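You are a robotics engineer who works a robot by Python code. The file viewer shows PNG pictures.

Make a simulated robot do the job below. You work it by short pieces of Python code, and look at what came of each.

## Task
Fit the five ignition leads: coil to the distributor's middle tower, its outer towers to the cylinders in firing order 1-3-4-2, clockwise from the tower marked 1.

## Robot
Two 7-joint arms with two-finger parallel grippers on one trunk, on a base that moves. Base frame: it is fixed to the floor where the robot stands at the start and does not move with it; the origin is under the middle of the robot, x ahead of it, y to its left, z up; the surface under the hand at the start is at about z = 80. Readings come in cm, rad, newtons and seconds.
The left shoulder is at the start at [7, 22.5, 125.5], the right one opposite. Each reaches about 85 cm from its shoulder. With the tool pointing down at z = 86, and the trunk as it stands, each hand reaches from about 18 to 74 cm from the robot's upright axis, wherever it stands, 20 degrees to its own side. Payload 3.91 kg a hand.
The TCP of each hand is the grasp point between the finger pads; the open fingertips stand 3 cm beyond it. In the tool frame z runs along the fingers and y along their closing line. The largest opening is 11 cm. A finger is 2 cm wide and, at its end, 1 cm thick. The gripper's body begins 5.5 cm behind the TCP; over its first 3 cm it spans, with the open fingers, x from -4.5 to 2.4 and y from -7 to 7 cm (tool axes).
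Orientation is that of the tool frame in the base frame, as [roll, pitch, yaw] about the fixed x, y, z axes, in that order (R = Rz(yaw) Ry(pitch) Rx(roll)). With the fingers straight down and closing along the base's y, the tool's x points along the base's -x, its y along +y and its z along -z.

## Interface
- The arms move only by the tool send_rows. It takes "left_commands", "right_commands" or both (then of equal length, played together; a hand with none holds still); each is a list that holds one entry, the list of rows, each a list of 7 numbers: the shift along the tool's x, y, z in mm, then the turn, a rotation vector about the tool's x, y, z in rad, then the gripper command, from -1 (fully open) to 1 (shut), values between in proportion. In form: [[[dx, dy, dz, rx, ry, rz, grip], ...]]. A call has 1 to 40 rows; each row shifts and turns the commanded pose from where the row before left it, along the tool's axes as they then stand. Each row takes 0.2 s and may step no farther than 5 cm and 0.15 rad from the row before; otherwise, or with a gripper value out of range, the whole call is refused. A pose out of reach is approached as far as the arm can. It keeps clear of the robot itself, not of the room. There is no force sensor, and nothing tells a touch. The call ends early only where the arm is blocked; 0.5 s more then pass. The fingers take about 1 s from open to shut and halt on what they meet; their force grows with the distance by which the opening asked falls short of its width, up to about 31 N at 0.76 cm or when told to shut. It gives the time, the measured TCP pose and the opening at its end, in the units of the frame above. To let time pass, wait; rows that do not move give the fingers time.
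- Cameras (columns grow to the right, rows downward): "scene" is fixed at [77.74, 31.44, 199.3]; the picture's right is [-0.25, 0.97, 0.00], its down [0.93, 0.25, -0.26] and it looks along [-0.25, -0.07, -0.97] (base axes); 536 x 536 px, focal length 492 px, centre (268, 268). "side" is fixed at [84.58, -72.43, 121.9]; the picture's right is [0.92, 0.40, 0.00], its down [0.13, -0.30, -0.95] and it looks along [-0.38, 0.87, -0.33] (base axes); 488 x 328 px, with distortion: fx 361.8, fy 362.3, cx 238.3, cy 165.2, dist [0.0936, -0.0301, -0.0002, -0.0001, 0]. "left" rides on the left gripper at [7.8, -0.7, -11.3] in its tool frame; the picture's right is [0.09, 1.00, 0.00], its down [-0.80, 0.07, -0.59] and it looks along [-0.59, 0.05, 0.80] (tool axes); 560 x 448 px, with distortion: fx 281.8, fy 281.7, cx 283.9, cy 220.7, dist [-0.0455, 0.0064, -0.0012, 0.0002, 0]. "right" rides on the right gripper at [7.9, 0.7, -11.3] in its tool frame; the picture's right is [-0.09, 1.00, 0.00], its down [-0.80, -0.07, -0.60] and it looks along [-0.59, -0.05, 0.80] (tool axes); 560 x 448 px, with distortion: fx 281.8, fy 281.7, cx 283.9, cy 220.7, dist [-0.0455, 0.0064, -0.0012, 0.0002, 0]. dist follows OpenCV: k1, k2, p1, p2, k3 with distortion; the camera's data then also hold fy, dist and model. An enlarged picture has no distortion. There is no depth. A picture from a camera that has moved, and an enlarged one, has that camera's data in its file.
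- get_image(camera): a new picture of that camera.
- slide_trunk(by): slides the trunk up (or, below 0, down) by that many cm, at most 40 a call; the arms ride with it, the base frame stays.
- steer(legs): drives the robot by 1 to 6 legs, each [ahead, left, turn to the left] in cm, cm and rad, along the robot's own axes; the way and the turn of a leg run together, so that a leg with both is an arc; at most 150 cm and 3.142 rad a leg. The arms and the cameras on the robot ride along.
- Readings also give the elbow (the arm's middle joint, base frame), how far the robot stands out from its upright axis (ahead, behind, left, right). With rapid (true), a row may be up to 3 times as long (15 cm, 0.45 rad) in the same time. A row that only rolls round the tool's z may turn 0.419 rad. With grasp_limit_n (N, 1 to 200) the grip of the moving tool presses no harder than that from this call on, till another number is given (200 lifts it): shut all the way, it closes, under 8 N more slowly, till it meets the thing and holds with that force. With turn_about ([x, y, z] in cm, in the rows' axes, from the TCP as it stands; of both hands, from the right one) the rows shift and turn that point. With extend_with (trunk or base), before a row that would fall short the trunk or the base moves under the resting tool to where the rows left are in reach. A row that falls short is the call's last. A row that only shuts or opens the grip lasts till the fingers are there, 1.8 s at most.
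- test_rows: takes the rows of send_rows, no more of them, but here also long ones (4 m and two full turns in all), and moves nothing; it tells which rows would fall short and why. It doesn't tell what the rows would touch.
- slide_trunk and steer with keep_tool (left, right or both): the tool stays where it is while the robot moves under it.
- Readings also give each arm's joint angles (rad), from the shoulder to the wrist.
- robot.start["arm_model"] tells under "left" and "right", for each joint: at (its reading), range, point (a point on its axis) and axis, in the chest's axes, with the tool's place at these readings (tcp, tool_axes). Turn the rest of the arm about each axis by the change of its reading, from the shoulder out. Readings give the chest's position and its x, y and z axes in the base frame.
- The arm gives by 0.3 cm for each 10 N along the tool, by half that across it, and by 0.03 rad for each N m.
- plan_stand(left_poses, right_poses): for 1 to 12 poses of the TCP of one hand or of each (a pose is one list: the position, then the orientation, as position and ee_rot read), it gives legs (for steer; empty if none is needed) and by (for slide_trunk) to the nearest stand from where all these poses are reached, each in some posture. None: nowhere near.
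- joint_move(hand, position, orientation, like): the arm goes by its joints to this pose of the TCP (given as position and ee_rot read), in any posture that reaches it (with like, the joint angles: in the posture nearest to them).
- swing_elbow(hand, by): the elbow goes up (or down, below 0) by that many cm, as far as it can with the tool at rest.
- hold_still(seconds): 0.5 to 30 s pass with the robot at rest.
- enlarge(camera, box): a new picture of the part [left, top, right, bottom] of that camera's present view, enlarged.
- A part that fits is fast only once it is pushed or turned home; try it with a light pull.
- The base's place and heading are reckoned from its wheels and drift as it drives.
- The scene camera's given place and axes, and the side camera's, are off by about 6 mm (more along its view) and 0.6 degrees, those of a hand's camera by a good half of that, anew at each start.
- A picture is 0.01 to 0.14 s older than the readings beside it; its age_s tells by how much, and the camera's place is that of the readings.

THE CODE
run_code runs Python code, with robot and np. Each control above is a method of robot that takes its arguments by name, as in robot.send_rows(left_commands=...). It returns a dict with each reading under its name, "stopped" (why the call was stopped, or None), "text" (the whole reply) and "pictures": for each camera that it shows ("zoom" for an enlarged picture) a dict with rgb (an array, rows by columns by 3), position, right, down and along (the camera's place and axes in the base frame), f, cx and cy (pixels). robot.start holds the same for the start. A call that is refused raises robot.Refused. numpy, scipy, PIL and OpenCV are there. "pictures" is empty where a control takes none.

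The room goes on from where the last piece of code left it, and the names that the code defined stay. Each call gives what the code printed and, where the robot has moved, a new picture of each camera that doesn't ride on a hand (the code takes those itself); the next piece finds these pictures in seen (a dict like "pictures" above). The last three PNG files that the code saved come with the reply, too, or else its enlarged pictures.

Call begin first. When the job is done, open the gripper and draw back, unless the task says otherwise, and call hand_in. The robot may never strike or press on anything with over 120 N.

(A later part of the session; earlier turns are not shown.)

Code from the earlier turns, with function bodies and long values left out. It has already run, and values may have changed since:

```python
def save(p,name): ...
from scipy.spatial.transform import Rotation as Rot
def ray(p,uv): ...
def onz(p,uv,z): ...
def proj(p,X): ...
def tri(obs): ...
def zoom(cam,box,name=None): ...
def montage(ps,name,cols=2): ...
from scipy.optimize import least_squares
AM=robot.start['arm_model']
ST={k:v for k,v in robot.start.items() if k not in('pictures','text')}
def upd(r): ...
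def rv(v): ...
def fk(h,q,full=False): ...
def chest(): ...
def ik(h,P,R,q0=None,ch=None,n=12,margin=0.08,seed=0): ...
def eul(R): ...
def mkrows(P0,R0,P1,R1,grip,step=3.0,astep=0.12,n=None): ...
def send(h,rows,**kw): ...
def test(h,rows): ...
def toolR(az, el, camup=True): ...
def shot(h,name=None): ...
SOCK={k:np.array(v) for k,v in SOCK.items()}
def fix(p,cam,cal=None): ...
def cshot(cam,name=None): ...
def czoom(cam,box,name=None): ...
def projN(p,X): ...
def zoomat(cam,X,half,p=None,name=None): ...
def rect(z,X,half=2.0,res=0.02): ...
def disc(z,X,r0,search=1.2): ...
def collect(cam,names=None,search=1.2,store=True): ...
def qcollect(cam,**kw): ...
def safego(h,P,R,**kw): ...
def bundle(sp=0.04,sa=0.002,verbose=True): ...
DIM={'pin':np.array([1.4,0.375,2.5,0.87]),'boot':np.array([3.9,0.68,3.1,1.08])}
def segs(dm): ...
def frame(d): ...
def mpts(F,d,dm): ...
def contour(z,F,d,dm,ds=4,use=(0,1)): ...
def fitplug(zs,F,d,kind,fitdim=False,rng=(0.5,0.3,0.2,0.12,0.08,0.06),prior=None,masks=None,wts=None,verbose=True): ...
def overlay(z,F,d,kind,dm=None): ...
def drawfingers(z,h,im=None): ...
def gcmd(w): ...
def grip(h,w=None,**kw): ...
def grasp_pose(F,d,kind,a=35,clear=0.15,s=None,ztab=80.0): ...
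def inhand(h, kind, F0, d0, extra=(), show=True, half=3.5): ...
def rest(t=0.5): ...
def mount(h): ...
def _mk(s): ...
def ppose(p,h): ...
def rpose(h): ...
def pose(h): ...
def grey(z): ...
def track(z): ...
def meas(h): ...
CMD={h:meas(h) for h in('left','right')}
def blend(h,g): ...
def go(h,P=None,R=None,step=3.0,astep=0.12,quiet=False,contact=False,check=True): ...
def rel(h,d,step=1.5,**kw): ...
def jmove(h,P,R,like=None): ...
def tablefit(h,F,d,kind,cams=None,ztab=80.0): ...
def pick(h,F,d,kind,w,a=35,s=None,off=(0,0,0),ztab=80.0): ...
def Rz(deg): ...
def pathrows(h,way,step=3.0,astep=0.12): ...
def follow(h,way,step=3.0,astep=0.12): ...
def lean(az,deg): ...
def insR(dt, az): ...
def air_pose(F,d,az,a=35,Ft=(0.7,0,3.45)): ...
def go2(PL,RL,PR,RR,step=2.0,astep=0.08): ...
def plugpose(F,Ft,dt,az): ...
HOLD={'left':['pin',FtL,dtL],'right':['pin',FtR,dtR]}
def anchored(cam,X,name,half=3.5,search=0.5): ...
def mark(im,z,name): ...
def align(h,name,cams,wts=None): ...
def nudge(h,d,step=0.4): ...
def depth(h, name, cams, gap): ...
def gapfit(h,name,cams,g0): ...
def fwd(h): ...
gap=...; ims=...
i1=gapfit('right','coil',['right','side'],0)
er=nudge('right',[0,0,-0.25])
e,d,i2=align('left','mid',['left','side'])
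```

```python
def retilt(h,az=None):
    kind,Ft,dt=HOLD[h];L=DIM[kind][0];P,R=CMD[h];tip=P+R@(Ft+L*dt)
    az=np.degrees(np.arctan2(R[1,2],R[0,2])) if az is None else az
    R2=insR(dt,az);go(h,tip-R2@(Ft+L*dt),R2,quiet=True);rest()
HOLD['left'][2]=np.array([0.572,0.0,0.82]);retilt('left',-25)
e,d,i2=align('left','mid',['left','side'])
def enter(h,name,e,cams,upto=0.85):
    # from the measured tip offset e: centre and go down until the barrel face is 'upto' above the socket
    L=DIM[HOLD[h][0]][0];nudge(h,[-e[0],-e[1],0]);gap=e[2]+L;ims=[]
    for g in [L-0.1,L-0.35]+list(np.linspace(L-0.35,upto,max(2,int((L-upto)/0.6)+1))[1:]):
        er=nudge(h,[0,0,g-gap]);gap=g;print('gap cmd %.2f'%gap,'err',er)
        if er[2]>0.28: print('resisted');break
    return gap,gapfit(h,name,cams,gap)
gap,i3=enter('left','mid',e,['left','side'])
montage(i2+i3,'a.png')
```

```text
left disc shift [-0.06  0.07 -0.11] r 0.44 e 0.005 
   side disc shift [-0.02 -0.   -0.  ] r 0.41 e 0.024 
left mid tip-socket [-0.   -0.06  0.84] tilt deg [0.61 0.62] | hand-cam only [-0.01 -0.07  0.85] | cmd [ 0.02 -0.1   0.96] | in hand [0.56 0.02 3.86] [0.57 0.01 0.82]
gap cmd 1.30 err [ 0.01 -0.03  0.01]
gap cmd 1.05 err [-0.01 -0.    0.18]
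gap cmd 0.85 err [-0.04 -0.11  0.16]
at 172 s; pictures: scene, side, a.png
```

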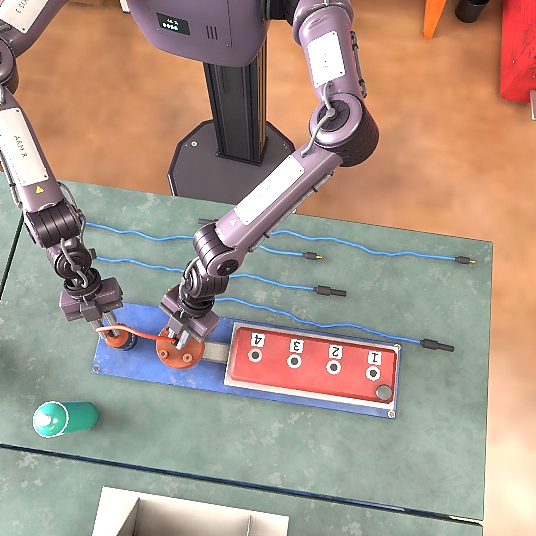

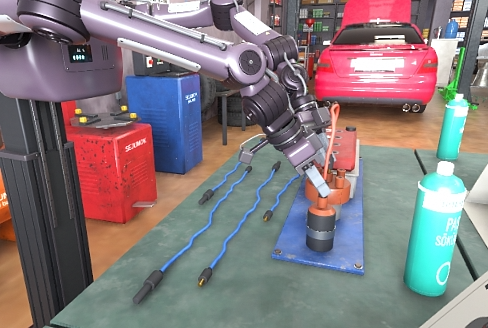

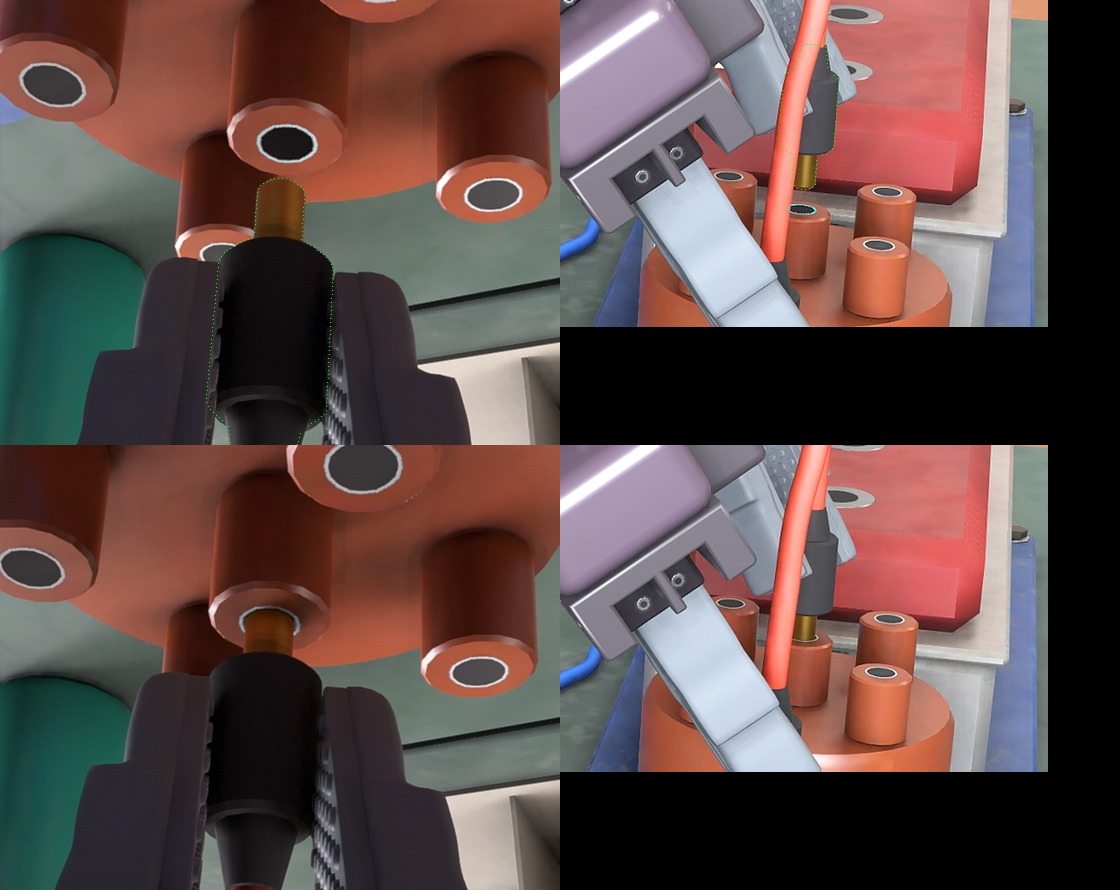

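```python
def home(h,name,gap,cams,gmin=-0.8,dz=0.25,z0=0.0):
    ims=[];df=0
    while gap>gmin:
        f=0.06 if gap<0.45 else 0
        er=nudge(h,np.array([0,0,-dz])+f*fwd(h));df+=f;gap-=dz;tg=gap+er[2]-z0
        print('gap cmd %.2f'%gap,'err',er,'true gap %.2f'%tg,ST[h+'_opening']);ims.append(gapfit(h,name,cams,gap))
        if tg<0.17 and gap<-0.2: break
    return gap,df,sum(ims[-2:],[])
gap,df,ims=home('left','mid',gap,['left','side'],z0=0.08)
montage(ims,'a.png')
```

```text
gap cmd 0.60 err [-0.01 -0.1   0.44] true gap 0.96 1.54
gap cmd 0.35 err [ 0.03 -0.04  0.27] true gap 0.54 1.54
gap cmd 0.10 err [-0.03  0.    0.4 ] true gap 0.42 1.54
gap cmd -0.15 err [-0.06 -0.09  0.66] true gap 0.43 1.54
gap cmd -0.40 err [-0.21  0.02  0.78] true gap 0.30 1.54
gap cmd -0.65 err [-0.2   0.08  0.6 ] true gap -0.13 1.54
at 178 s; pictures: scene, side, a.png
```

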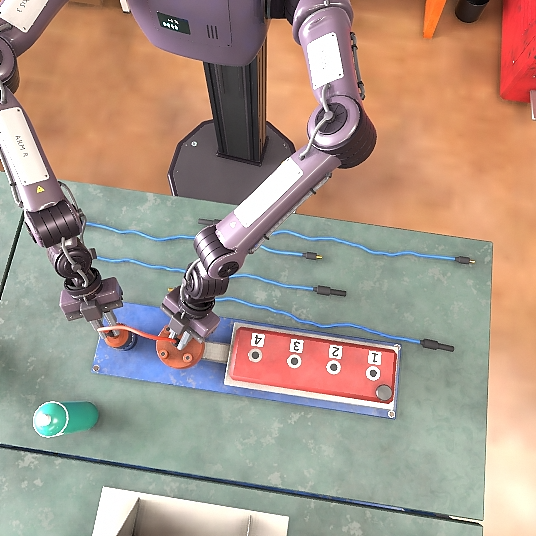

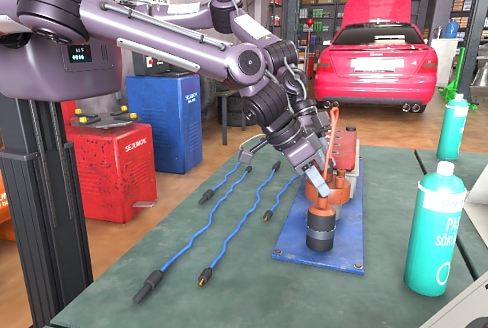

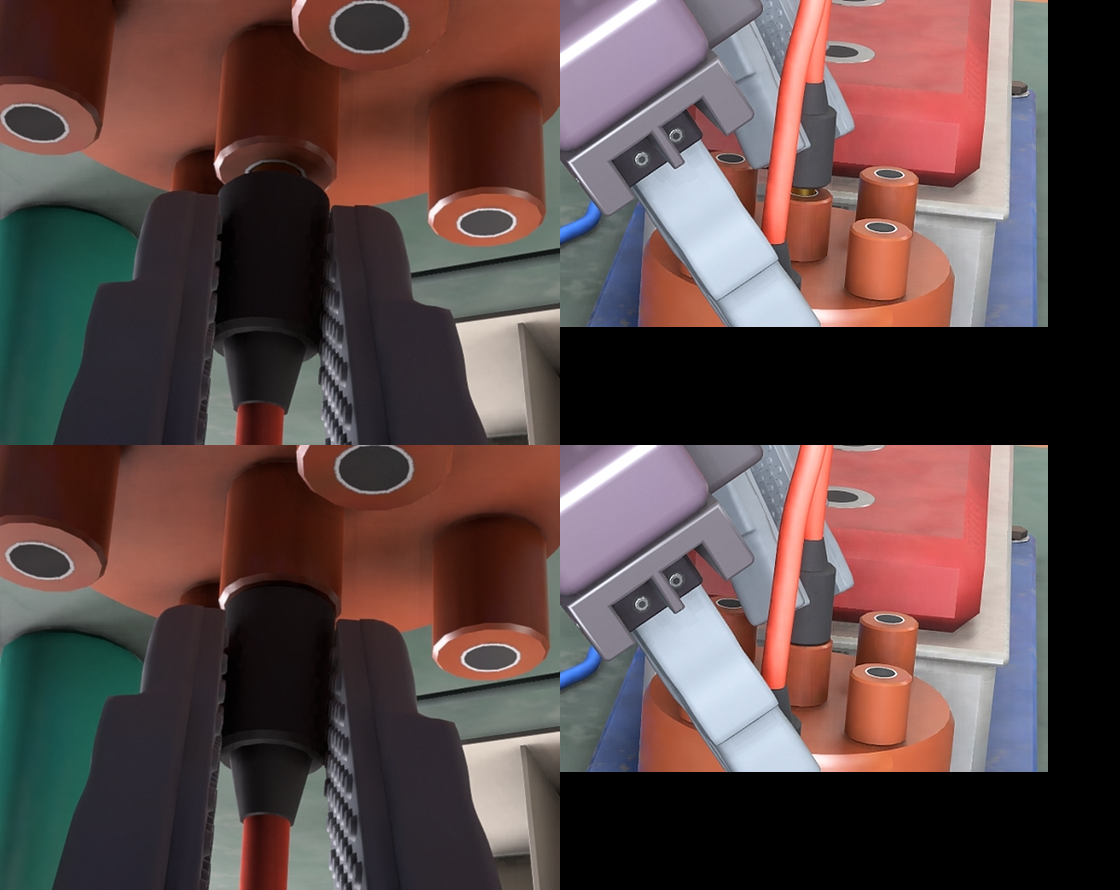

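```python
def pulltest(h,name,gap,df,cams,pull=0.2):
    er=nudge(h,np.array([0,0,-gap+pull])-df*fwd(h));print('pull',er);i1=gapfit(h,name,cams,0)
    er=nudge(h,[0,0,-pull]);print('neutral',er);return i1
i1=pulltest('left','mid',gap+0.1,df,['left','side'])
def release(h,w,back=5,up=3):
    grip(h,w);f=fwd(h);go(h,CMD[h][0]-f*back*0.5+[0,0,up*0.4],step=0.7,quiet=True);go(h,CMD[h][0]-f*back*0.5+[0,0,up*0.6],step=1.5)
release('left',3.0,8,5);release('right',3.2,8,5)
go('right',[48,-22,108],toolR(25,55,False))
go('left',[50,30,108],toolR(-25,55,False))
montage(i1+[zoomat('side',[72,3,98],12),zoomat('scene',[72,3,98],12)],'a.png')
```

```text
pull [ 0.09 -0.04 -0.11]
neutral [ 0.04 -0.08  0.08]
left opening 3.08
left cmd [ 62.93  14.77 100.68] err [0.09 0.02 0.26] aerr [ 0.11 -0.08  0.01] q [ 1.93  0.69 -2.17  1.67 -0.65 -0.08  2.12] open 3.08
right opening 3.22
right cmd [ 65.06  -8.5  100.59] err [-0.04 -0.02 -0.1 ] aerr [-0.36 -0.08  0.11] q [ 1.78  0.56 -1.98  1.51 -0.73 -0.07  2.03] open 3.22
right cmd [ 48. -22. 108.] err [-0.18 -0.07  0.19] aerr [-0.22 -0.05  0.05] q [ 2.06  1.3  -1.93  2.26 -1.04 -0.13  2.08] open 3.22
left cmd [ 50.  30. 108.] err [ 0.1  -0.14 -0.12] aerr [ 0.26 -0.03  0.1 ] q [ 2.21  1.44 -2.1   2.1  -1.02 -0.02  1.8 ] open 3.08
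at 194 s; pictures: scene, side, a.png
```

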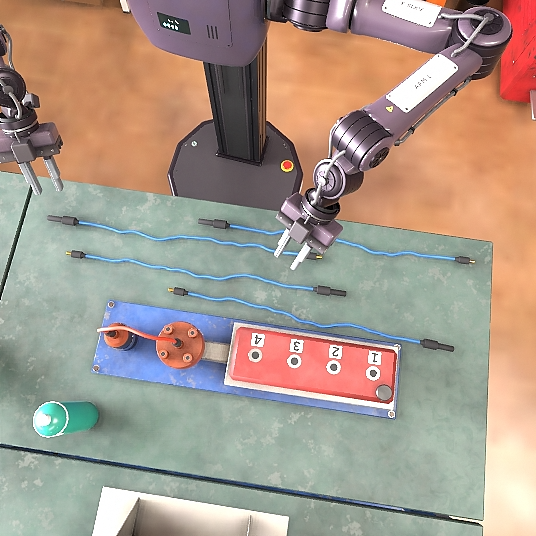

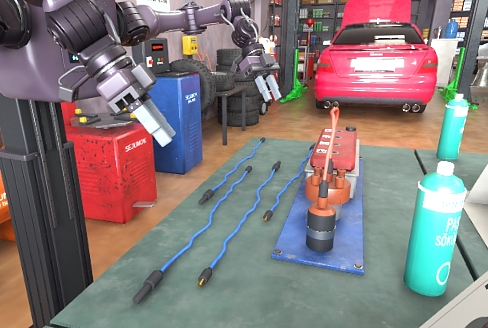

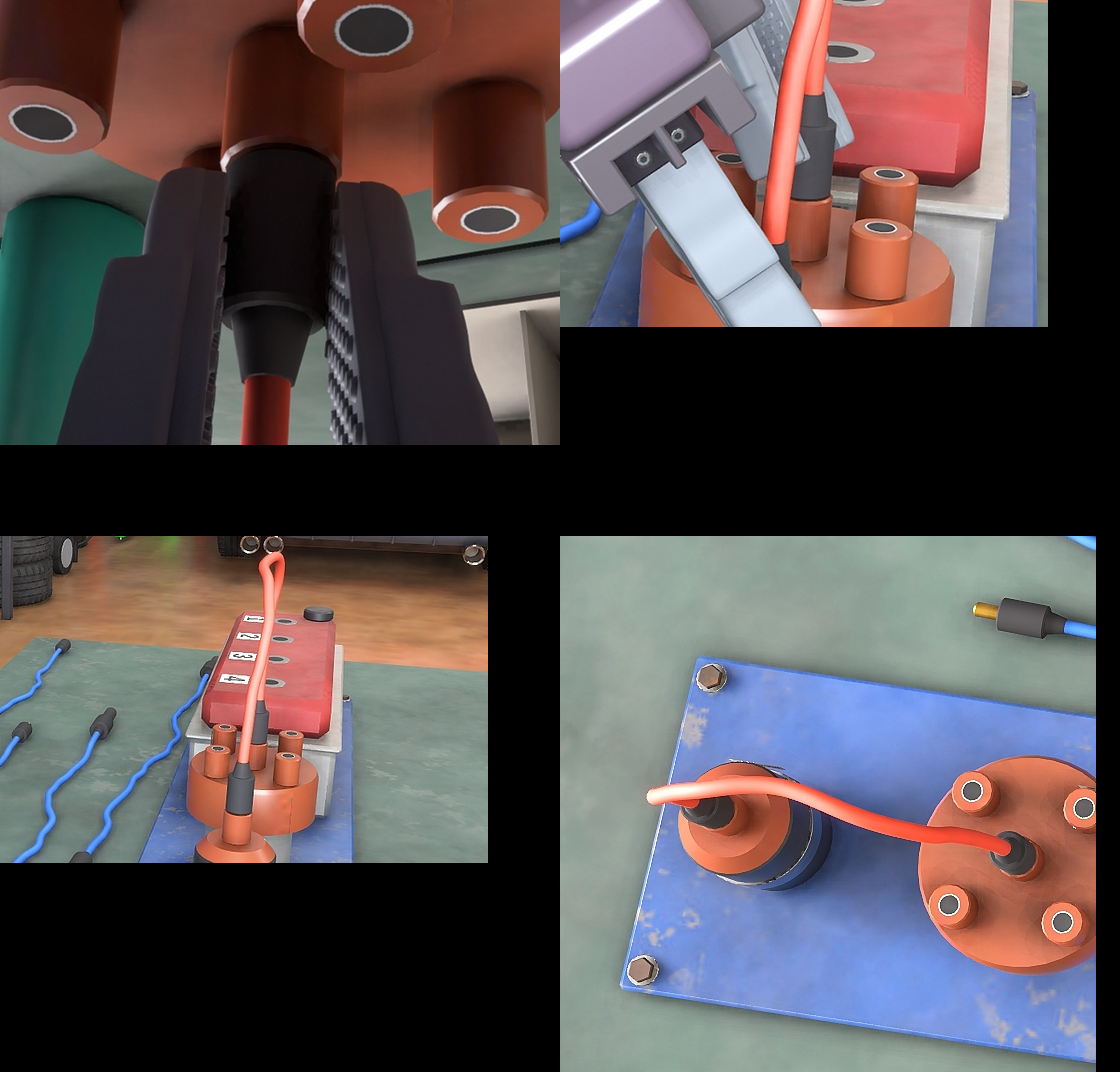

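```python
FC,dC,i1=tablefit('scene',[56.4,-23.8,80.9],[0.1,-1,0],'pin',cams=['scene','side'])
FCb,dCb,i2=tablefit('scene',[49.67,41.0,81.1],[-0.1,1,0],'boot',cams=['scene'])
montage(i1+i2,'a.png')
PgR,RgR=grasp_pose(FC,dC,'pin');PgL,RgL=grasp_pose(FCb,dCb,'boot')
for h,P,R in[('right',PgR,RgR),('left',PgL,RgL)]:
    print(h,P)
    for q,e,m in ik(h,P,R,n=14): print('  ',q,e,round(m,2))
```

```text
pin F [ 56.39 -23.67  80.81] d [0.108, -0.994, 0.0] dim  med res 0.012 [118, 97]
boot F [49.66 41.   81.1 ] d [-0.102, 0.995, 0.0] dim  med res 0.000 [206]
right [ 56.04 -20.46  82.69]
   [ 0.73  0.16 -0.96  0.96 -0.51 -1.9  -0.56] [ 27.94 -25.88 104.09] 0.1
   [ 0.74  0.11 -0.87  0.88 -0.79 -1.92 -0.34] [ 28.44 -24.59 104.42] 0.09
   [ 0.82 -0.1  -1.46  0.45  1.39 -1.84 -2.18] [ 29.03 -17.88 105.54] 0.08
   [ 0.73  0.15 -0.95  0.95 -0.54 -1.9  -0.54] [ 27.97 -25.78 104.1 ] 0.1
left [50.02 37.48 82.69]
   [ 0.51  0.59 -0.89  1.31  0.03 -1.89 -1.01] [ 20.85  37.71 103.89] 0.12
   [ 0.52  0.6  -0.93  1.31  0.12 -1.89 -1.08] [ 21.04  37.85 104.1 ] 0.11
   [ 0.64  0.6  -1.2   1.24  0.7  -1.93 -1.5 ] [ 23.09  37.69 105.44] 0.08
   [ 0.47  0.52 -0.67  1.28 -0.51 -1.91 -0.62] [ 20.58  36.13 102.69] 0.1
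at 194 s; pictures: a.png
```

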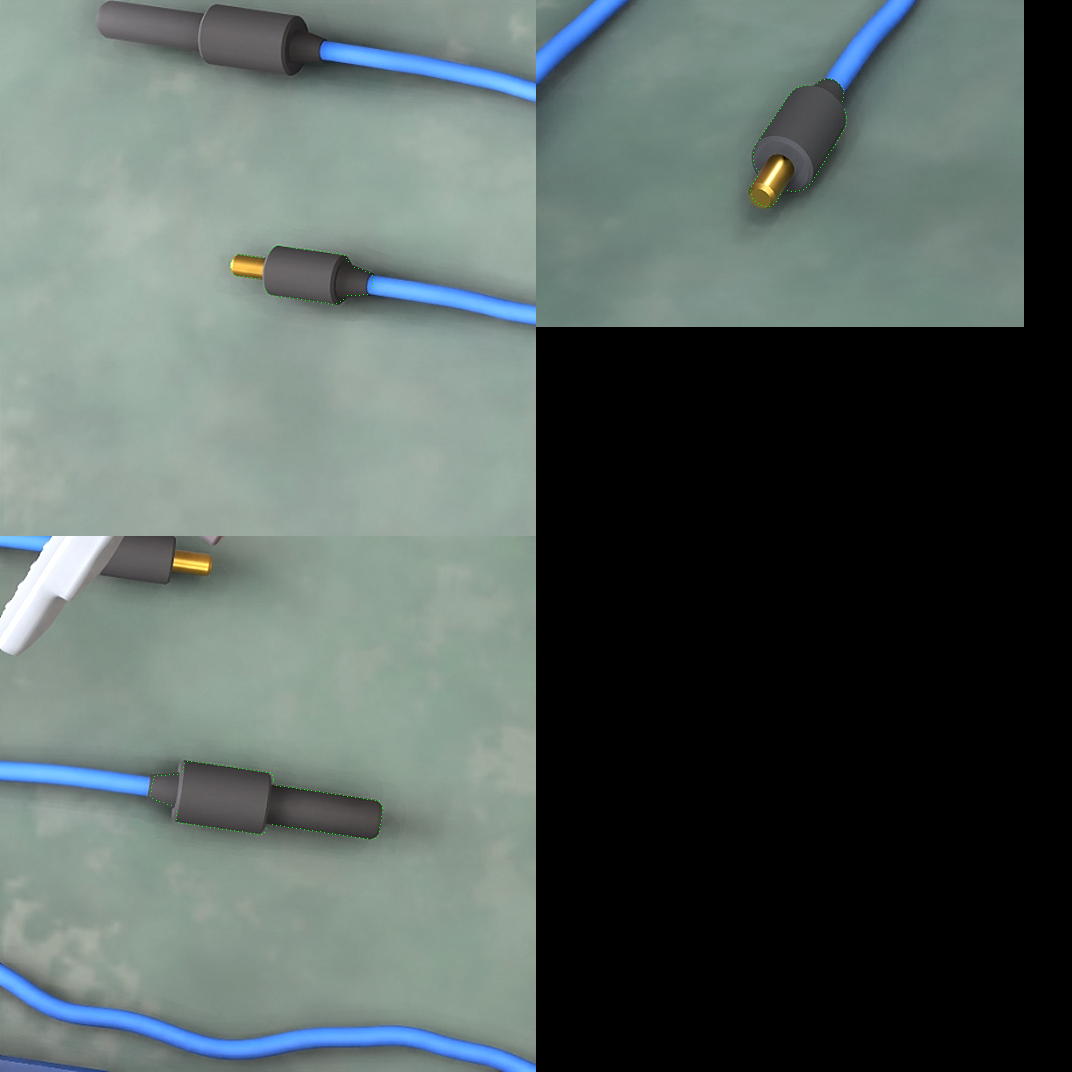

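```python
def ikbest(h,P,R,ch=None,n=5,q0=None,seed=0):
    c,Rc=ch if ch is not None else chest();Pl=Rc.T@(np.array(P)-c);Rl=Rc.T@R
    rg=np.array(AM[h]['range']);lo=rg[:,0]+0.02;hi=rg[:,1]-0.02;rng=np.random.default_rng(seed);out=[]
    for k in range(n):
        s=np.clip(q0,lo+1e-3,hi-1e-3) if (k==0 and q0 is not None) else rng.uniform(lo,hi)
        def f(q):
            p,r=fk(h,q);m=np.minimum(q-rg[:,0],rg[:,1]-q)
            return np.r_[(p-Pl),20*Rot.from_matrix(r@Rl.T).as_rotvec(),0.3*np.exp(-m/0.3)]
        o=least_squares(f,s,bounds=(lo,hi),max_nfev=70)
        if np.linalg.norm(o.fun[:6])<0.1:
            m=float(np.min(np.minimum(o.x-rg[:,0],rg[:,1]-o.x)))
            if not any(np.abs(o.x-a[0]).max()<0.3 for a in out): out.append((o.x,Rc@fk(h,o.x,True)[2][3]+c,round(m,2)))
    return sorted(out,key=lambda a:-a[2])
c,Rc=chest()
for a in(35,42):
  for dz in(-10,0,6):
    for h,F,d,k,q0 in[('right',FC,dC,'pin',[0.73,0.16,-0.96,0.96,-0.5,-1.9,-0.56]),('left',FCb,dCb,'boot',[0.51,0.59,-0.89,1.31,0,-1.89,-1.0])]:
        P,R=grasp_pose(F,d,k,a);print(a,dz,h,*[x for s in ikbest(h,P,R,(c+[0,0,dz],Rc),4,q0)[:2] for x in s])
```

```text
35 -10 right
35 -10 left
35 0 right [ 0.74  0.2  -1.15  1.01  0.01 -1.89 -0.98] [ 27.93 -27.06 104.28] 0.11
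35 0 left [ 0.5   0.59 -0.87  1.31  0.   -1.89 -0.99] [ 20.8   37.66 103.82] 0.12
35 6 right [ 0.77  0.06 -1.1   0.66 -0.44 -1.7  -0.53] [ 28.88 -22.68 110.79] 0.31
35 6 left [ 0.52  0.5  -0.94  1.09  0.   -1.75 -0.91] [ 21.76  35.22 108.87] 0.26 [ 0.64 -0.25  0.43  0.62  1.41 -0.11 -2.77] [ 26.1   15.51 109.32] 0.06
42 -10 right
42 -10 left
42 0 right [ 0.69  0.24 -1.02  1.11  0.01 -1.86 -1.04] [ 26.77 -28.33 103.49] 0.14
42 0 left [ 0.42  0.59 -0.71  1.38  0.   -1.85 -1.07] [ 19.05  37.81 102.93] 0.16
42 6 right [ 0.76  0.1  -0.96  0.73 -0.7  -1.66 -0.37] [ 28.72 -24.24 110.68] 0.34
42 6 left [ 0.44  0.52 -0.78  1.18  0.   -1.71 -0.99] [ 19.94  35.96 108.23] 0.3 [ 0.55 -0.19  0.22  0.77  1.44 -0.44 -2.82] [ 24.25  16.88 107.55] 0.03
at 194 s; pictures: none, as the robot has not moved
```

```python
def resync():
    rest()
    for h in CMD: CMD[h]=meas(h)
def trunk(by,keep=None):
    kw={} if keep is None else {'keep_tool':keep}
    r=upd(robot.slide_trunk(by=float(by),**kw));resync();print('chest',ST['chest position'],[CMD[h][0] for h in CMD])
trunk(5)
PgR,RgR=grasp_pose(FC,dC,'pin',38);PgL,RgL=grasp_pose(FCb,dCb,'boot',38)
go('left',[47,40,113]);
for h,P,R,q0 in[('right',[52,-30,106],RgR,[0.73,0.16,-0.96,0.96,-0.5,-1.9,-0.56]),('left',[48,48,106],RgL,[0.51,0.59,-0.89,1.31,0,-1.89,-1.0])]:
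    for zz in (106,100,95):
        P[2]=zz;print(h,P,ikbest(h,P,R,None,5,q0))
```

```text
chest [0.5, 0.05, 130.29] [array([ 50.08,  29.87, 112.82]), array([ 47.9 , -21.81, 113.05])]
left cmd [ 47.  40. 113.] err [ 0.03 -0.09 -0.11] aerr [ 0.03 -0.02 -0.03] q [ 2.22  1.71 -2.    2.   -1.19  0.09  1.47] open 3.08
right [52, -30, 106] []
right [52, -30, 100] []
right [52, -30, 95] []
left [48, 48, 106] []
left [48, 48, 100] [(array([ 0.31,  0.83, -0.42,  1.66,  0.  , -1.95, -1.33]), array([ 15.11,  43.83, 111.05]), 0.05)]
left [48, 48, 95] [(array([ 0.3 ,  0.8 , -0.49,  1.56,  0.  , -1.86, -1.24]), array([ 15.12,  43.2 , 110.38]), 0.15)]
at 197 s; pictures: scene, side
```

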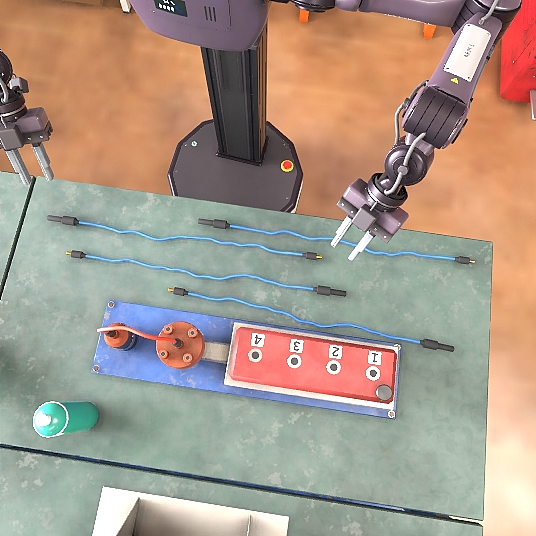

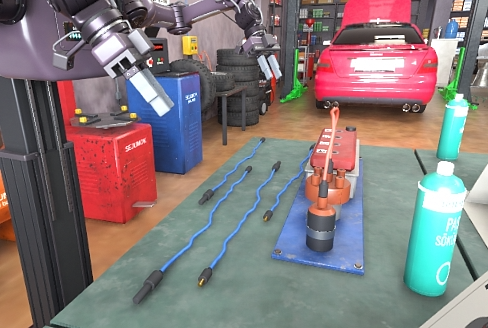

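```python
for h,P,R,q0 in[('right',[52,-24,103],toolR(-50,55),[0.73,0.16,-0.96,0.96,-0.5,-1.9,-0.56]),('right',PgR+[0,0,6],RgR,[0.73,0.16,-0.96,0.96,-0.5,-1.9,-0.56]),('right',PgR+[0,0,3],RgR,[0.73,0.16,-0.96,0.96,-0.5,-1.9,-0.56]),('left',[48,40,103],toolR(60,55),[0.51,0.59,-0.89,1.31,0,-1.89,-1.0]),('left',PgL+[0,0,6],RgL,[0.51,0.59,-0.89,1.31,0,-1.89,-1.0])]:
    print(h,P)
    for s in ikbest(h,P,R,None,6,q0): print('   ',*s)
```

```text
right [52, -24, 103]
    [ 0.36  0.49 -0.52  1.96  0.01 -1.89 -1.83] [ 18.1  -35.97 105.74] 0.11
right [ 56.06 -20.59  88.78]
    [ 0.73  0.24 -1.08  1.09  0.01 -1.91 -1.02] [ 27.36 -27.99 108.86] 0.1
right [ 56.06 -20.59  85.78]
    [ 0.72  0.19 -1.1   0.98  0.02 -1.83 -0.99] [ 27.31 -26.72 108.54] 0.18
left [48, 40, 103]
    [ 0.04  0.53  0.01  2.04 -0.01 -1.78 -2.04] [ 10.03  37.57 104.68] 0.23
    [-0.89  2.35  0.47  1.95 -1.15 -0.32  0.47] [ 25.01  42.93 142.75] 0.21
left [50.01 37.62 88.78]
    [ 0.47  0.6  -0.79  1.38  0.   -1.9  -1.04] [ 19.89  38.11 108.33] 0.11
at 197 s; pictures: none, as the robot has not moved
```

```python
def iktrack(h,way,q,ch=None,n=4):
    c,Rc=ch if ch is not None else chest();rg=np.array(AM[h]['range']);lo=rg[:,0]+0.01;hi=rg[:,1]-0.01;q=np.array(q,float)
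    P0,R0=way[0]
    for P1,R1 in way[1:]:
        w=Rot.from_matrix(R0.T@R1).as_rotvec()
        for i in range(1,n+1):
            P=np.array(P0)+(np.array(P1)-P0)*i/n;R=R0@rv(w*i/n);Pl=Rc.T@(P-c);Rl=Rc.T@R;s=np.clip(q,lo+1e-3,hi-1e-3)
            def f(q):
                p,r=fk(h,q);m=np.minimum(q-rg[:,0],rg[:,1]-q)
                return np.r_[(p-Pl),20*Rot.from_matrix(r@Rl.T).as_rotvec(),0.2*np.exp(-m/0.3),0.1*(q-s)]
            o=least_squares(f,s,bounds=(lo,hi),max_nfev=50);q=o.x
            print('   ',P,q,'err %.2f'%np.linalg.norm(o.fun[:6]),'elb',Rc@fk(h,q,True)[2][3]+c)
        P0,R0=np.array(P1,float),R1
    return q
qR=iktrack('right',[(PgR,RgR),(PgR+[0,0,3],RgR),(np.array([52,-18,102]),toolR(-84,90))],[0.73,0.16,-1.1,0.9,0,-1.8,-1.0],n=3)
qL=iktrack('left',[(PgL,RgL),(PgL+[0,0,3],RgL),(np.array([48,36,102]),toolR(96,90))],[0.5,0.5,-0.9,1.2,0,-1.8,-1.0],n=3)
```

```text
[ 56.06 -20.59  83.78] [ 0.72  0.16 -1.12  0.89  0.02 -1.78 -0.97] err 0.00 elb [ 27.34 -25.67 108.4 ]
    [ 56.06 -20.59  84.78] [ 0.72  0.18 -1.11  0.94  0.02 -1.8  -0.98] err 0.00 elb [ 27.32 -26.22 108.46]
    [ 56.06 -20.59  85.78] [ 0.72  0.19 -1.1   0.98  0.01 -1.83 -0.99] err 0.00 elb [ 27.31 -26.72 108.54]
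    [ 54.71 -19.73  91.19] [ 0.56  0.27 -0.75  1.36  0.02 -1.91 -1.18] err 0.00 elb [ 23.79 -29.34 106.3 ]
    [ 53.35 -18.86  96.59] [ 0.43  0.16 -0.4   1.59  0.01 -2.   -1.38] err 0.06 elb [ 21.03 -26.75 104.05]
    [ 52. -18. 102.] [ 0.33 -0.03 -0.1   1.78  0.   -2.   -1.57] err 2.74 elb [ 18.71 -21.49 102.67]
    [50.01 37.62 83.78] [ 0.49  0.54 -0.86  1.21  0.02 -1.79 -0.99] err 0.00 elb [ 20.52  36.51 107.62]
    [50.01 37.62 84.78] [ 0.48  0.56 -0.84  1.25  0.01 -1.81 -1.  ] err 0.00 elb [ 20.36  36.88 107.76]
    [50.01 37.62 85.78] [ 0.48  0.57 -0.83  1.28  0.01 -1.83 -1.01] err 0.00 elb [ 20.22  37.22 107.9 ]
    [49.34 37.08 91.19] [ 0.28  0.52 -0.37  1.57  0.02 -1.88 -1.28] err 0.00 elb [ 15.93  36.65 105.54]
    [48.67 36.54 96.59] [ 0.22  0.32  0.    1.74  0.03 -1.98 -1.57] err 0.01 elb [ 15.15  31.84 103.08]
    [ 48.  36. 102.] [ 0.25  0.08  0.31  1.87  0.   -2.   -1.79] err 3.10 elb [ 16.18  25.36 101.93]
at 197 s; pictures: none, as the robot has not moved
```

```python
qR=iktrack('right',[(PgR,RgR),(PgR+[0,0,3],RgR),(np.array([54,-14,101]),toolR(10,52,False))],[0.73,0.16,-1.1,0.9,0,-1.8,-1.0],n=4)
qL=iktrack('left',[(PgL,RgL),(PgL+[0,0,3],RgL),(np.array([52,42,103]),toolR(-20,52,False))],[0.5,0.5,-0.9,1.2,0,-1.8,-1.0],n=4)
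```

```text
[ 56.06 -20.59  83.53] [ 0.72  0.15 -1.12  0.88  0.02 -1.77 -0.97] err 0.00 elb [ 27.35 -25.52 108.39]
    [ 56.06 -20.59  84.28] [ 0.72  0.17 -1.11  0.92  0.02 -1.79 -0.97] err 0.00 elb [ 27.33 -25.95 108.43]
    [ 56.06 -20.59  85.03] [ 0.72  0.18 -1.11  0.95  0.01 -1.81 -0.98] err 0.00 elb [ 27.32 -26.35 108.48]
    [ 56.06 -20.59  85.78] [ 0.72  0.19 -1.1   0.98  0.01 -1.83 -0.99] err 0.00 elb [ 27.31 -26.72 108.54]
    [ 55.54 -18.95  89.59] [ 0.59  0.25 -0.82  1.29  0.16 -1.85 -0.86] err 0.00 elb [ 24.44 -28.66 106.58]
    [ 55.03 -17.3   93.39] [ 0.43  0.23 -0.58  1.56  0.29 -1.8  -0.71] err 0.00 elb [ 20.7  -28.45 104.19]
    [ 54.51 -15.65  97.2 ] [ 0.26  0.14 -0.4   1.8   0.46 -1.66 -0.6 ] err 0.00 elb [ 16.39 -26.13 101.98]
    [ 54. -14. 101.] [ 0.07 -0.04 -0.27  2.    0.49 -1.4  -0.42] err 0.00 elb [ 11.03 -20.87 100.59]
    [50.01 37.62 83.53] [ 0.49  0.54 -0.86  1.2   0.02 -1.78 -0.99] err 0.00 elb [ 20.56  36.41 107.59]
    [50.01 37.62 84.28] [ 0.49  0.55 -0.85  1.23  0.01 -1.8  -0.99] err 0.00 elb [ 20.44  36.69 107.69]
    [50.01 37.62 85.03] [ 0.48  0.56 -0.84  1.26  0.01 -1.82 -1.  ] err 0.00 elb [ 20.32  36.96 107.8 ]
    [50.01 37.62 85.78] [ 0.48  0.57 -0.83  1.28  0.01 -1.83 -1.01] err 0.00 elb [ 20.22  37.21 107.9 ]
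    [50.51 38.71 90.09] [ 0.28  0.51 -0.34  1.51  0.11 -1.8  -1.09] err 0.00 elb [ 16.07  36.38 105.44]
    [51.   39.81 94.39] [ 0.2   0.29  0.1   1.67  0.19 -1.77 -1.21] err 0.00 elb [ 14.69  30.98 102.66]
    [51.5 40.9 98.7] [ 0.3   0.02  0.46  1.77  0.31 -1.77 -1.39] err 0.00 elb [ 17.56  23.86 102.29]
    [ 52.  42. 103.] [ 0.5  -0.15  0.74  1.82  0.6  -1.81 -1.63] err 0.00 elb [ 22.69  19.19 104.95]
at 197 s; pictures: none, as the robot has not moved
```

```python
def slerp(R0,R1,t): return R0@rv(t*Rot.from_matrix(R0.T@R1).as_rotvec())
RiR=toolR(10,52,False);RiL=toolR(-20,52,False)
wR=[([54,-18,101],RiR),(PgR+[0,0,3],RgR)];wL=[([52,42,103],RiL),(PgL+[0,0,3],RgL)]
print(test('right',pathrows('right',wR,5,0.2)));print(test('left',pathrows('left',wL,5,0.2)))
```

```text
right hand would fall short: row 14 (row 14: joint 3, 5 at its end (1 is at the shoulder); short by 0.6 cm and 0.105 rad; another posture of the arm reaches the last pose; with extend_with the robot looks for a place from which the rows are in reach)
every row is in reach
at 197 s; pictures: scene, side
```

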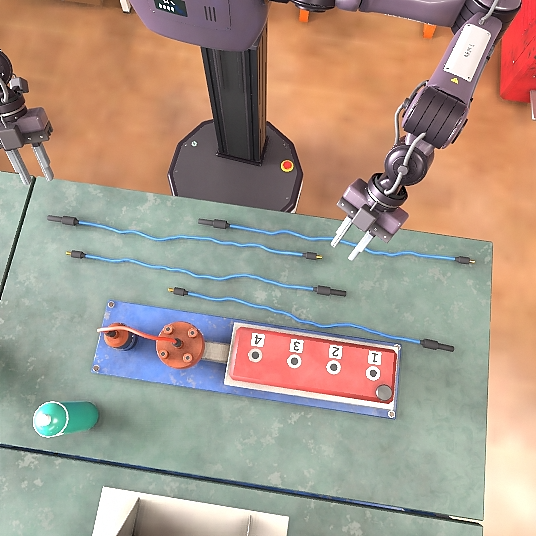

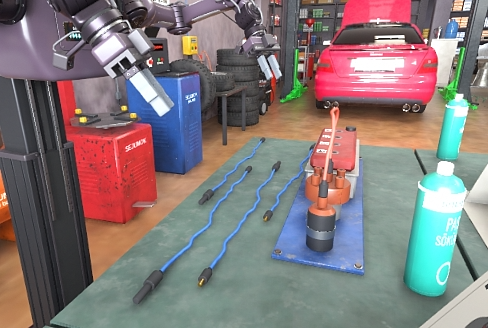

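```python
go('right',[52,-20,104],RiR)
r=upd(robot.swing_elbow(hand='right',by=-30));print(r['text'][:200],ST['right_joint angles'],ST['right_elbow']);resync()
wR=[([54,-18,101],RiR),(PgR+[0,0,3],RgR)];print(test('right',pathrows('right',wR+[(PgR,RgR)],5,0.2)))
print(test('left',pathrows('left',wL+[(PgL,RgL)],5,0.2)))
```

```text
right cmd [ 52. -20. 104.] err [ 0.04 -0.12  0.08] aerr [-0.03 -0.03 -0.07] q [ 1.85  1.06 -2.08  2.12 -0.8  -0.5   2.29] open 3.22
time_s: 201.8
left_position: [47.02, 39.94, 112.89]
left_ee_rot: [-3.138, 0.611, 2.705]
left_opening: 3.08
left_joint angles: [2.281, 1.714, -2.059, 2.0, -1.197, 0.079, 1.47]
left_elbow: [5.78, 52.43, [0.445, 0.735, -0.333, 2.051, -1.428, -0.888, 1.868] [18.53, -42.36, 110.81]
right hand would fall short: row 12, 13 (row 12: joint 3, 5 at its end (1 is at the shoulder); short by 0.7 cm and 0.105 rad; another posture of the arm reaches the last pose; with extend_with the robot looks for a place from which the rows are in reach)
every row is in reach
at 202 s; pictures: scene, side
```

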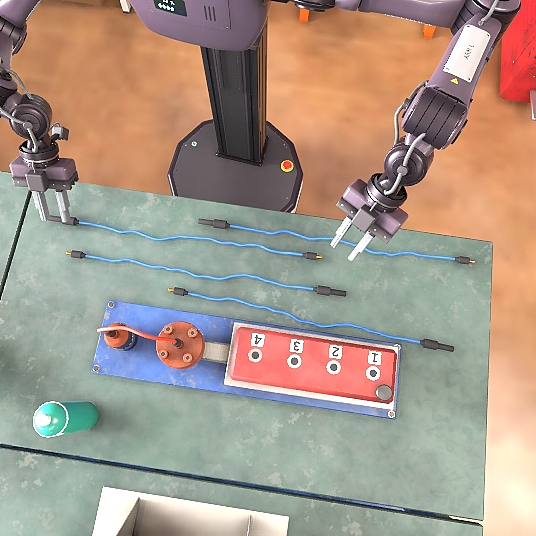

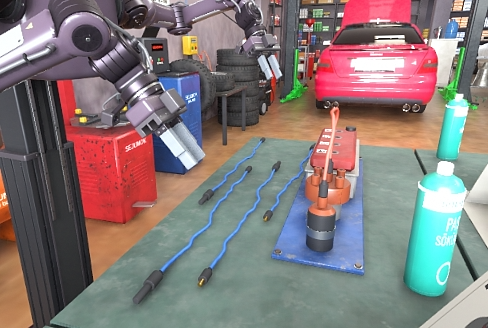

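```python
jmove('right',[53,-20,97],slerp(RgR,RiR,0.5),[0.35,0.25,-0.5,1.7,0.3,-1.8,-0.7])
print(test('right',pathrows('right',[(PgR+[0,0,3],RgR),(PgR,RgR)],3,0.12)))
print(test('right',pathrows('right',[(PgR+[0,0,3],RgR),(PgR,RgR),(PgR+[0,0,3],RgR),([54,-14,101],RiR),([67,13,101],toolR(20,52,False))],5,0.2)))
```

```text
right at [ 52.97 -19.97  97.08] err [-0.03  0.03  0.08] aerr 0.006 q [ 0.35  0.28 -0.46  1.74  0.17 -1.9  -0.69] elbow [18.49, -29.79, 103.77]
every row is in reach
right hand would fall short: row 22 (row 22: the arm would meet the robot's body; short by 2.2 cm and 0.017 rad; another posture of the arm reaches the last pose; with extend_with the robot looks for a place from which the rows are in reach)
at 206 s; pictures: scene, side
```

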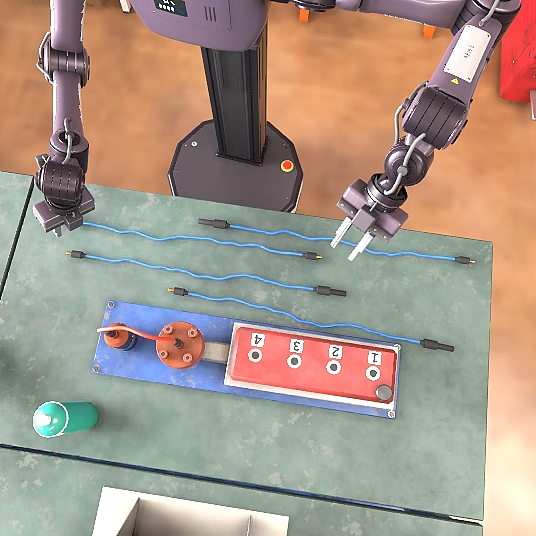

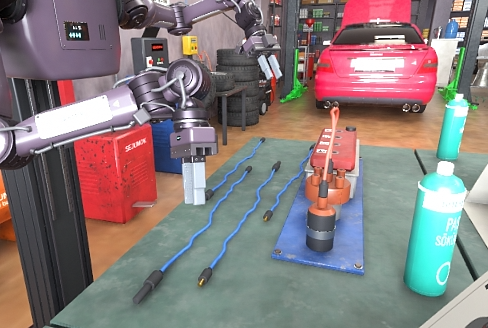

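```python
grip('right',3.2);grip('left',3.6)
follow('right',[(PgR+[0,0,3],RgR)],step=2,astep=0.08)
follow('left',wL,step=2,astep=0.08)
print(ST['left_elbow'],ST['right_elbow'])
FC,dC,i1,e=pick('right',FC,dC,'pin',3.2,a=38,s=-1.35)
FCb,dCb,i2,e=pick('left',FCb,dCb,'boot',3.6,a=38,s=-1.7)
montage(i1+i2,'a.png')
```

```text
right opening 3.22
left opening 3.67
right cmd [ 56.06 -20.59  85.78] err [-0.02  0.03 -0.1 ] aerr [-0.07  0.21 -0.11] q [ 0.71  0.2  -1.04  0.99 -0.19 -1.83 -0.82] open 3.22
left cmd [ 52.  42. 103.] err [-0.01  0.03 -0.02] aerr [-0.05 -0.    0.12] q [ 2.05  1.58 -2.25  1.84 -0.71  0.01  1.45] open 3.67
left cmd [50.01 37.62 85.78] err [-0.04 -0.02  0.1 ] aerr [-0.04  0.4  -0.26] q [ 1.39  0.22 -2.44  0.97 -1.48 -0.18  1.04] open 3.67
[35.72, 27.51, 123.31] [27.09, -27.06, 108.68]
right cmd [ 56.06 -20.59  85.28] err [0.05 0.03 0.03] aerr [ 0.02  0.11 -0.06] q [ 0.71  0.2  -1.07  1.   -0.1  -1.84 -0.89] open 3.22
pin F [ 56.32 -23.86  80.9 ] d [0.106, -0.994, 0.001] dim  med res 0.010 [112]
right cmd [ 56.01 -20.79  82.78] err [-0.07  0.03  0.07] aerr [ 0.07  0.11 -0.08] q [ 0.71  0.17 -1.09  0.91 -0.09 -1.77 -0.87] open 3.22
left cmd [50.01 37.57 85.28] err [-0.04  0.06 -0.06] aerr [ 0.31 -0.07  0.1 ] q [ 1.37  0.21 -2.44  0.95 -1.46 -0.18  1.02] open 3.67
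boot F [49.67 40.91 81.1 ] d [-0.101, 0.995, 0.017] dim  med res 0.011 [197]
left cmd [50.06 37.4  82.78] err [-0.09 -0.03  0.05] aerr [ 0.15 -0.17 -0.02] q [ 1.3   0.17 -2.45  0.84 -1.43 -0.17  1.  ] open 3.67
at 225 s; pictures: scene, side, a.png
```

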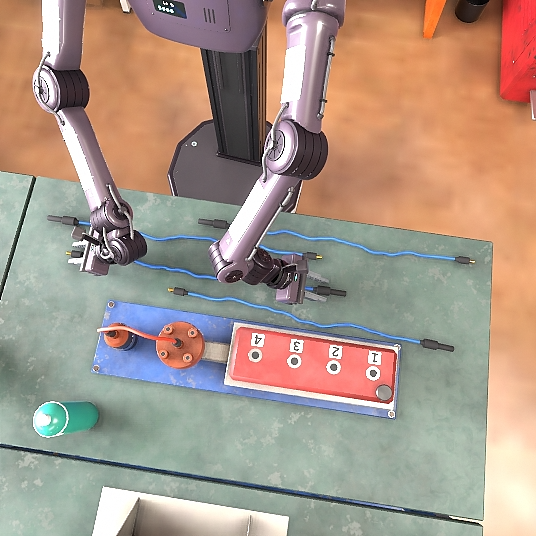

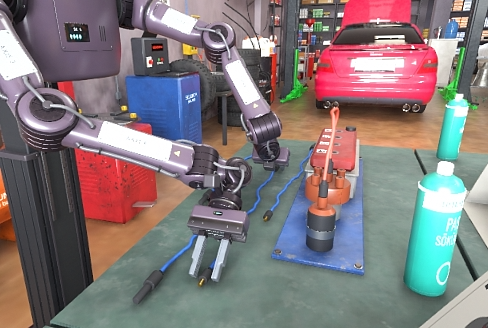

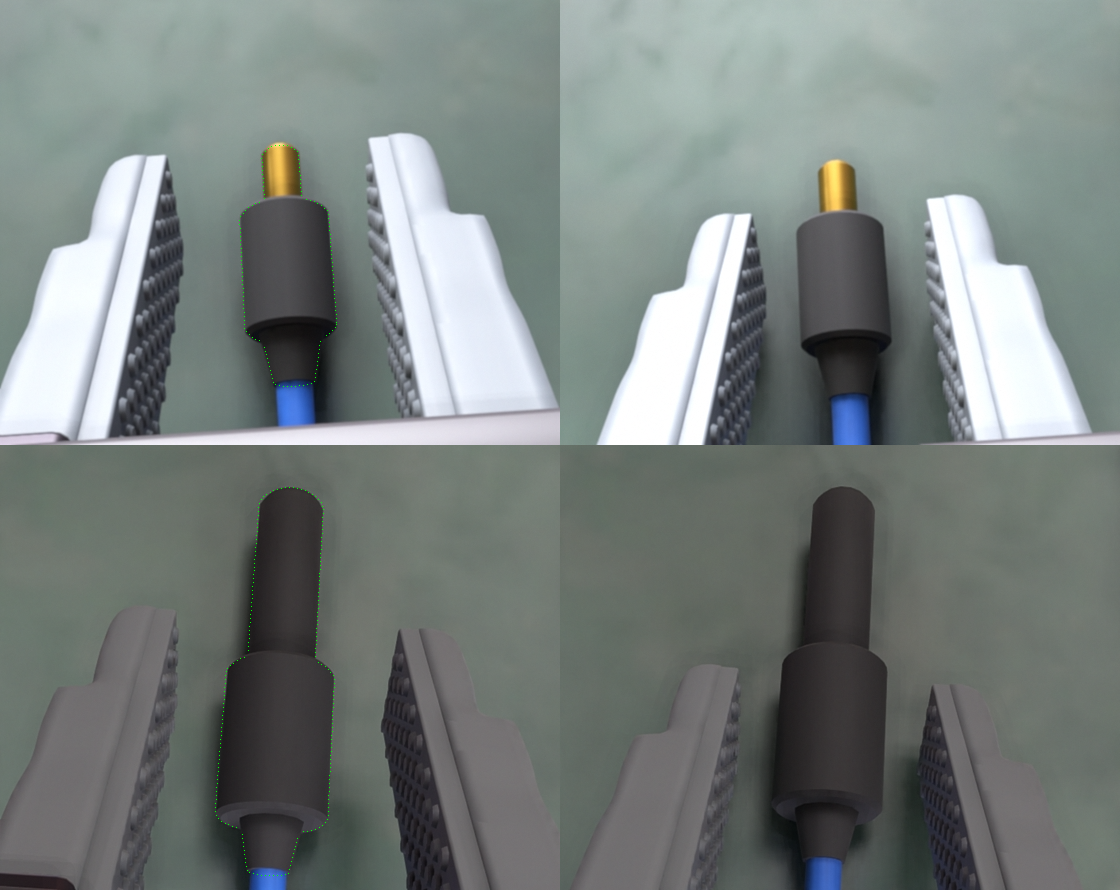

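```python
nudge('right',-0.15*dC)
def take(h,F,d,kind):
    P,R=CMD[h];F0=R.T@(F-P);d0=R.T@d;F0[1]=0;grip(h)
    Pp,Rp=pose(h);z=zoomat(h,Pp+Rp@F0,3.5 if kind=='pin' else 5)
    Fw=Pp+Rp@F0;dw=Rp@d0
    F2,d2,_=fitplug([z],Fw,dw,kind,rng=(0.3,0.2,0.12,0.08,0.06),prior=lambda F,d:[1.0*(F[2]-Fw[2]),1.0*(Rp.T@d)[1],0.5*d[2]],verbose=False)
    HOLD[h]=[kind,Rp.T@(F2-Pp),Rp.T@d2];print(h,'expected',F0,d0,'held',HOLD[h]);return overlay(z,F2,d2,kind)
i1=take('right',FC,dC,'pin');i2=take('left',FCb,dCb,'boot')
go2(CMD['left'][0]+[0,-0.5,3],CMD['left'][1],CMD['right'][0]+[0,1,3],CMD['right'][1],step=1)
montage([i1,i2],'a.png')
```

```text
right opening 1.56
right expected [0.43 0.   3.79] [ 0.62 -0.    0.79] held ['pin', array([ 0.87, -0.03,  2.73]), array([0.51, 0.08, 0.86])]
left opening 1.91
left expected [0.82 0.   3.73] [0.63 0.   0.78] held ['boot', array([0.37, 0.05, 4.33]), array([ 0.73, -0.02,  0.68])]
left [50.06 36.9  85.78] err [-0.04  0.14  0.16] q [ 1.38  0.2  -2.45  0.96 -1.46 -0.17  1.04]
right [ 55.99 -19.65  85.79] err [-0.01  0.07  0.03] q [ 0.71  0.18 -1.07  0.99 -0.1  -1.84 -0.88]
at 230 s; pictures: scene, side, a.png
```

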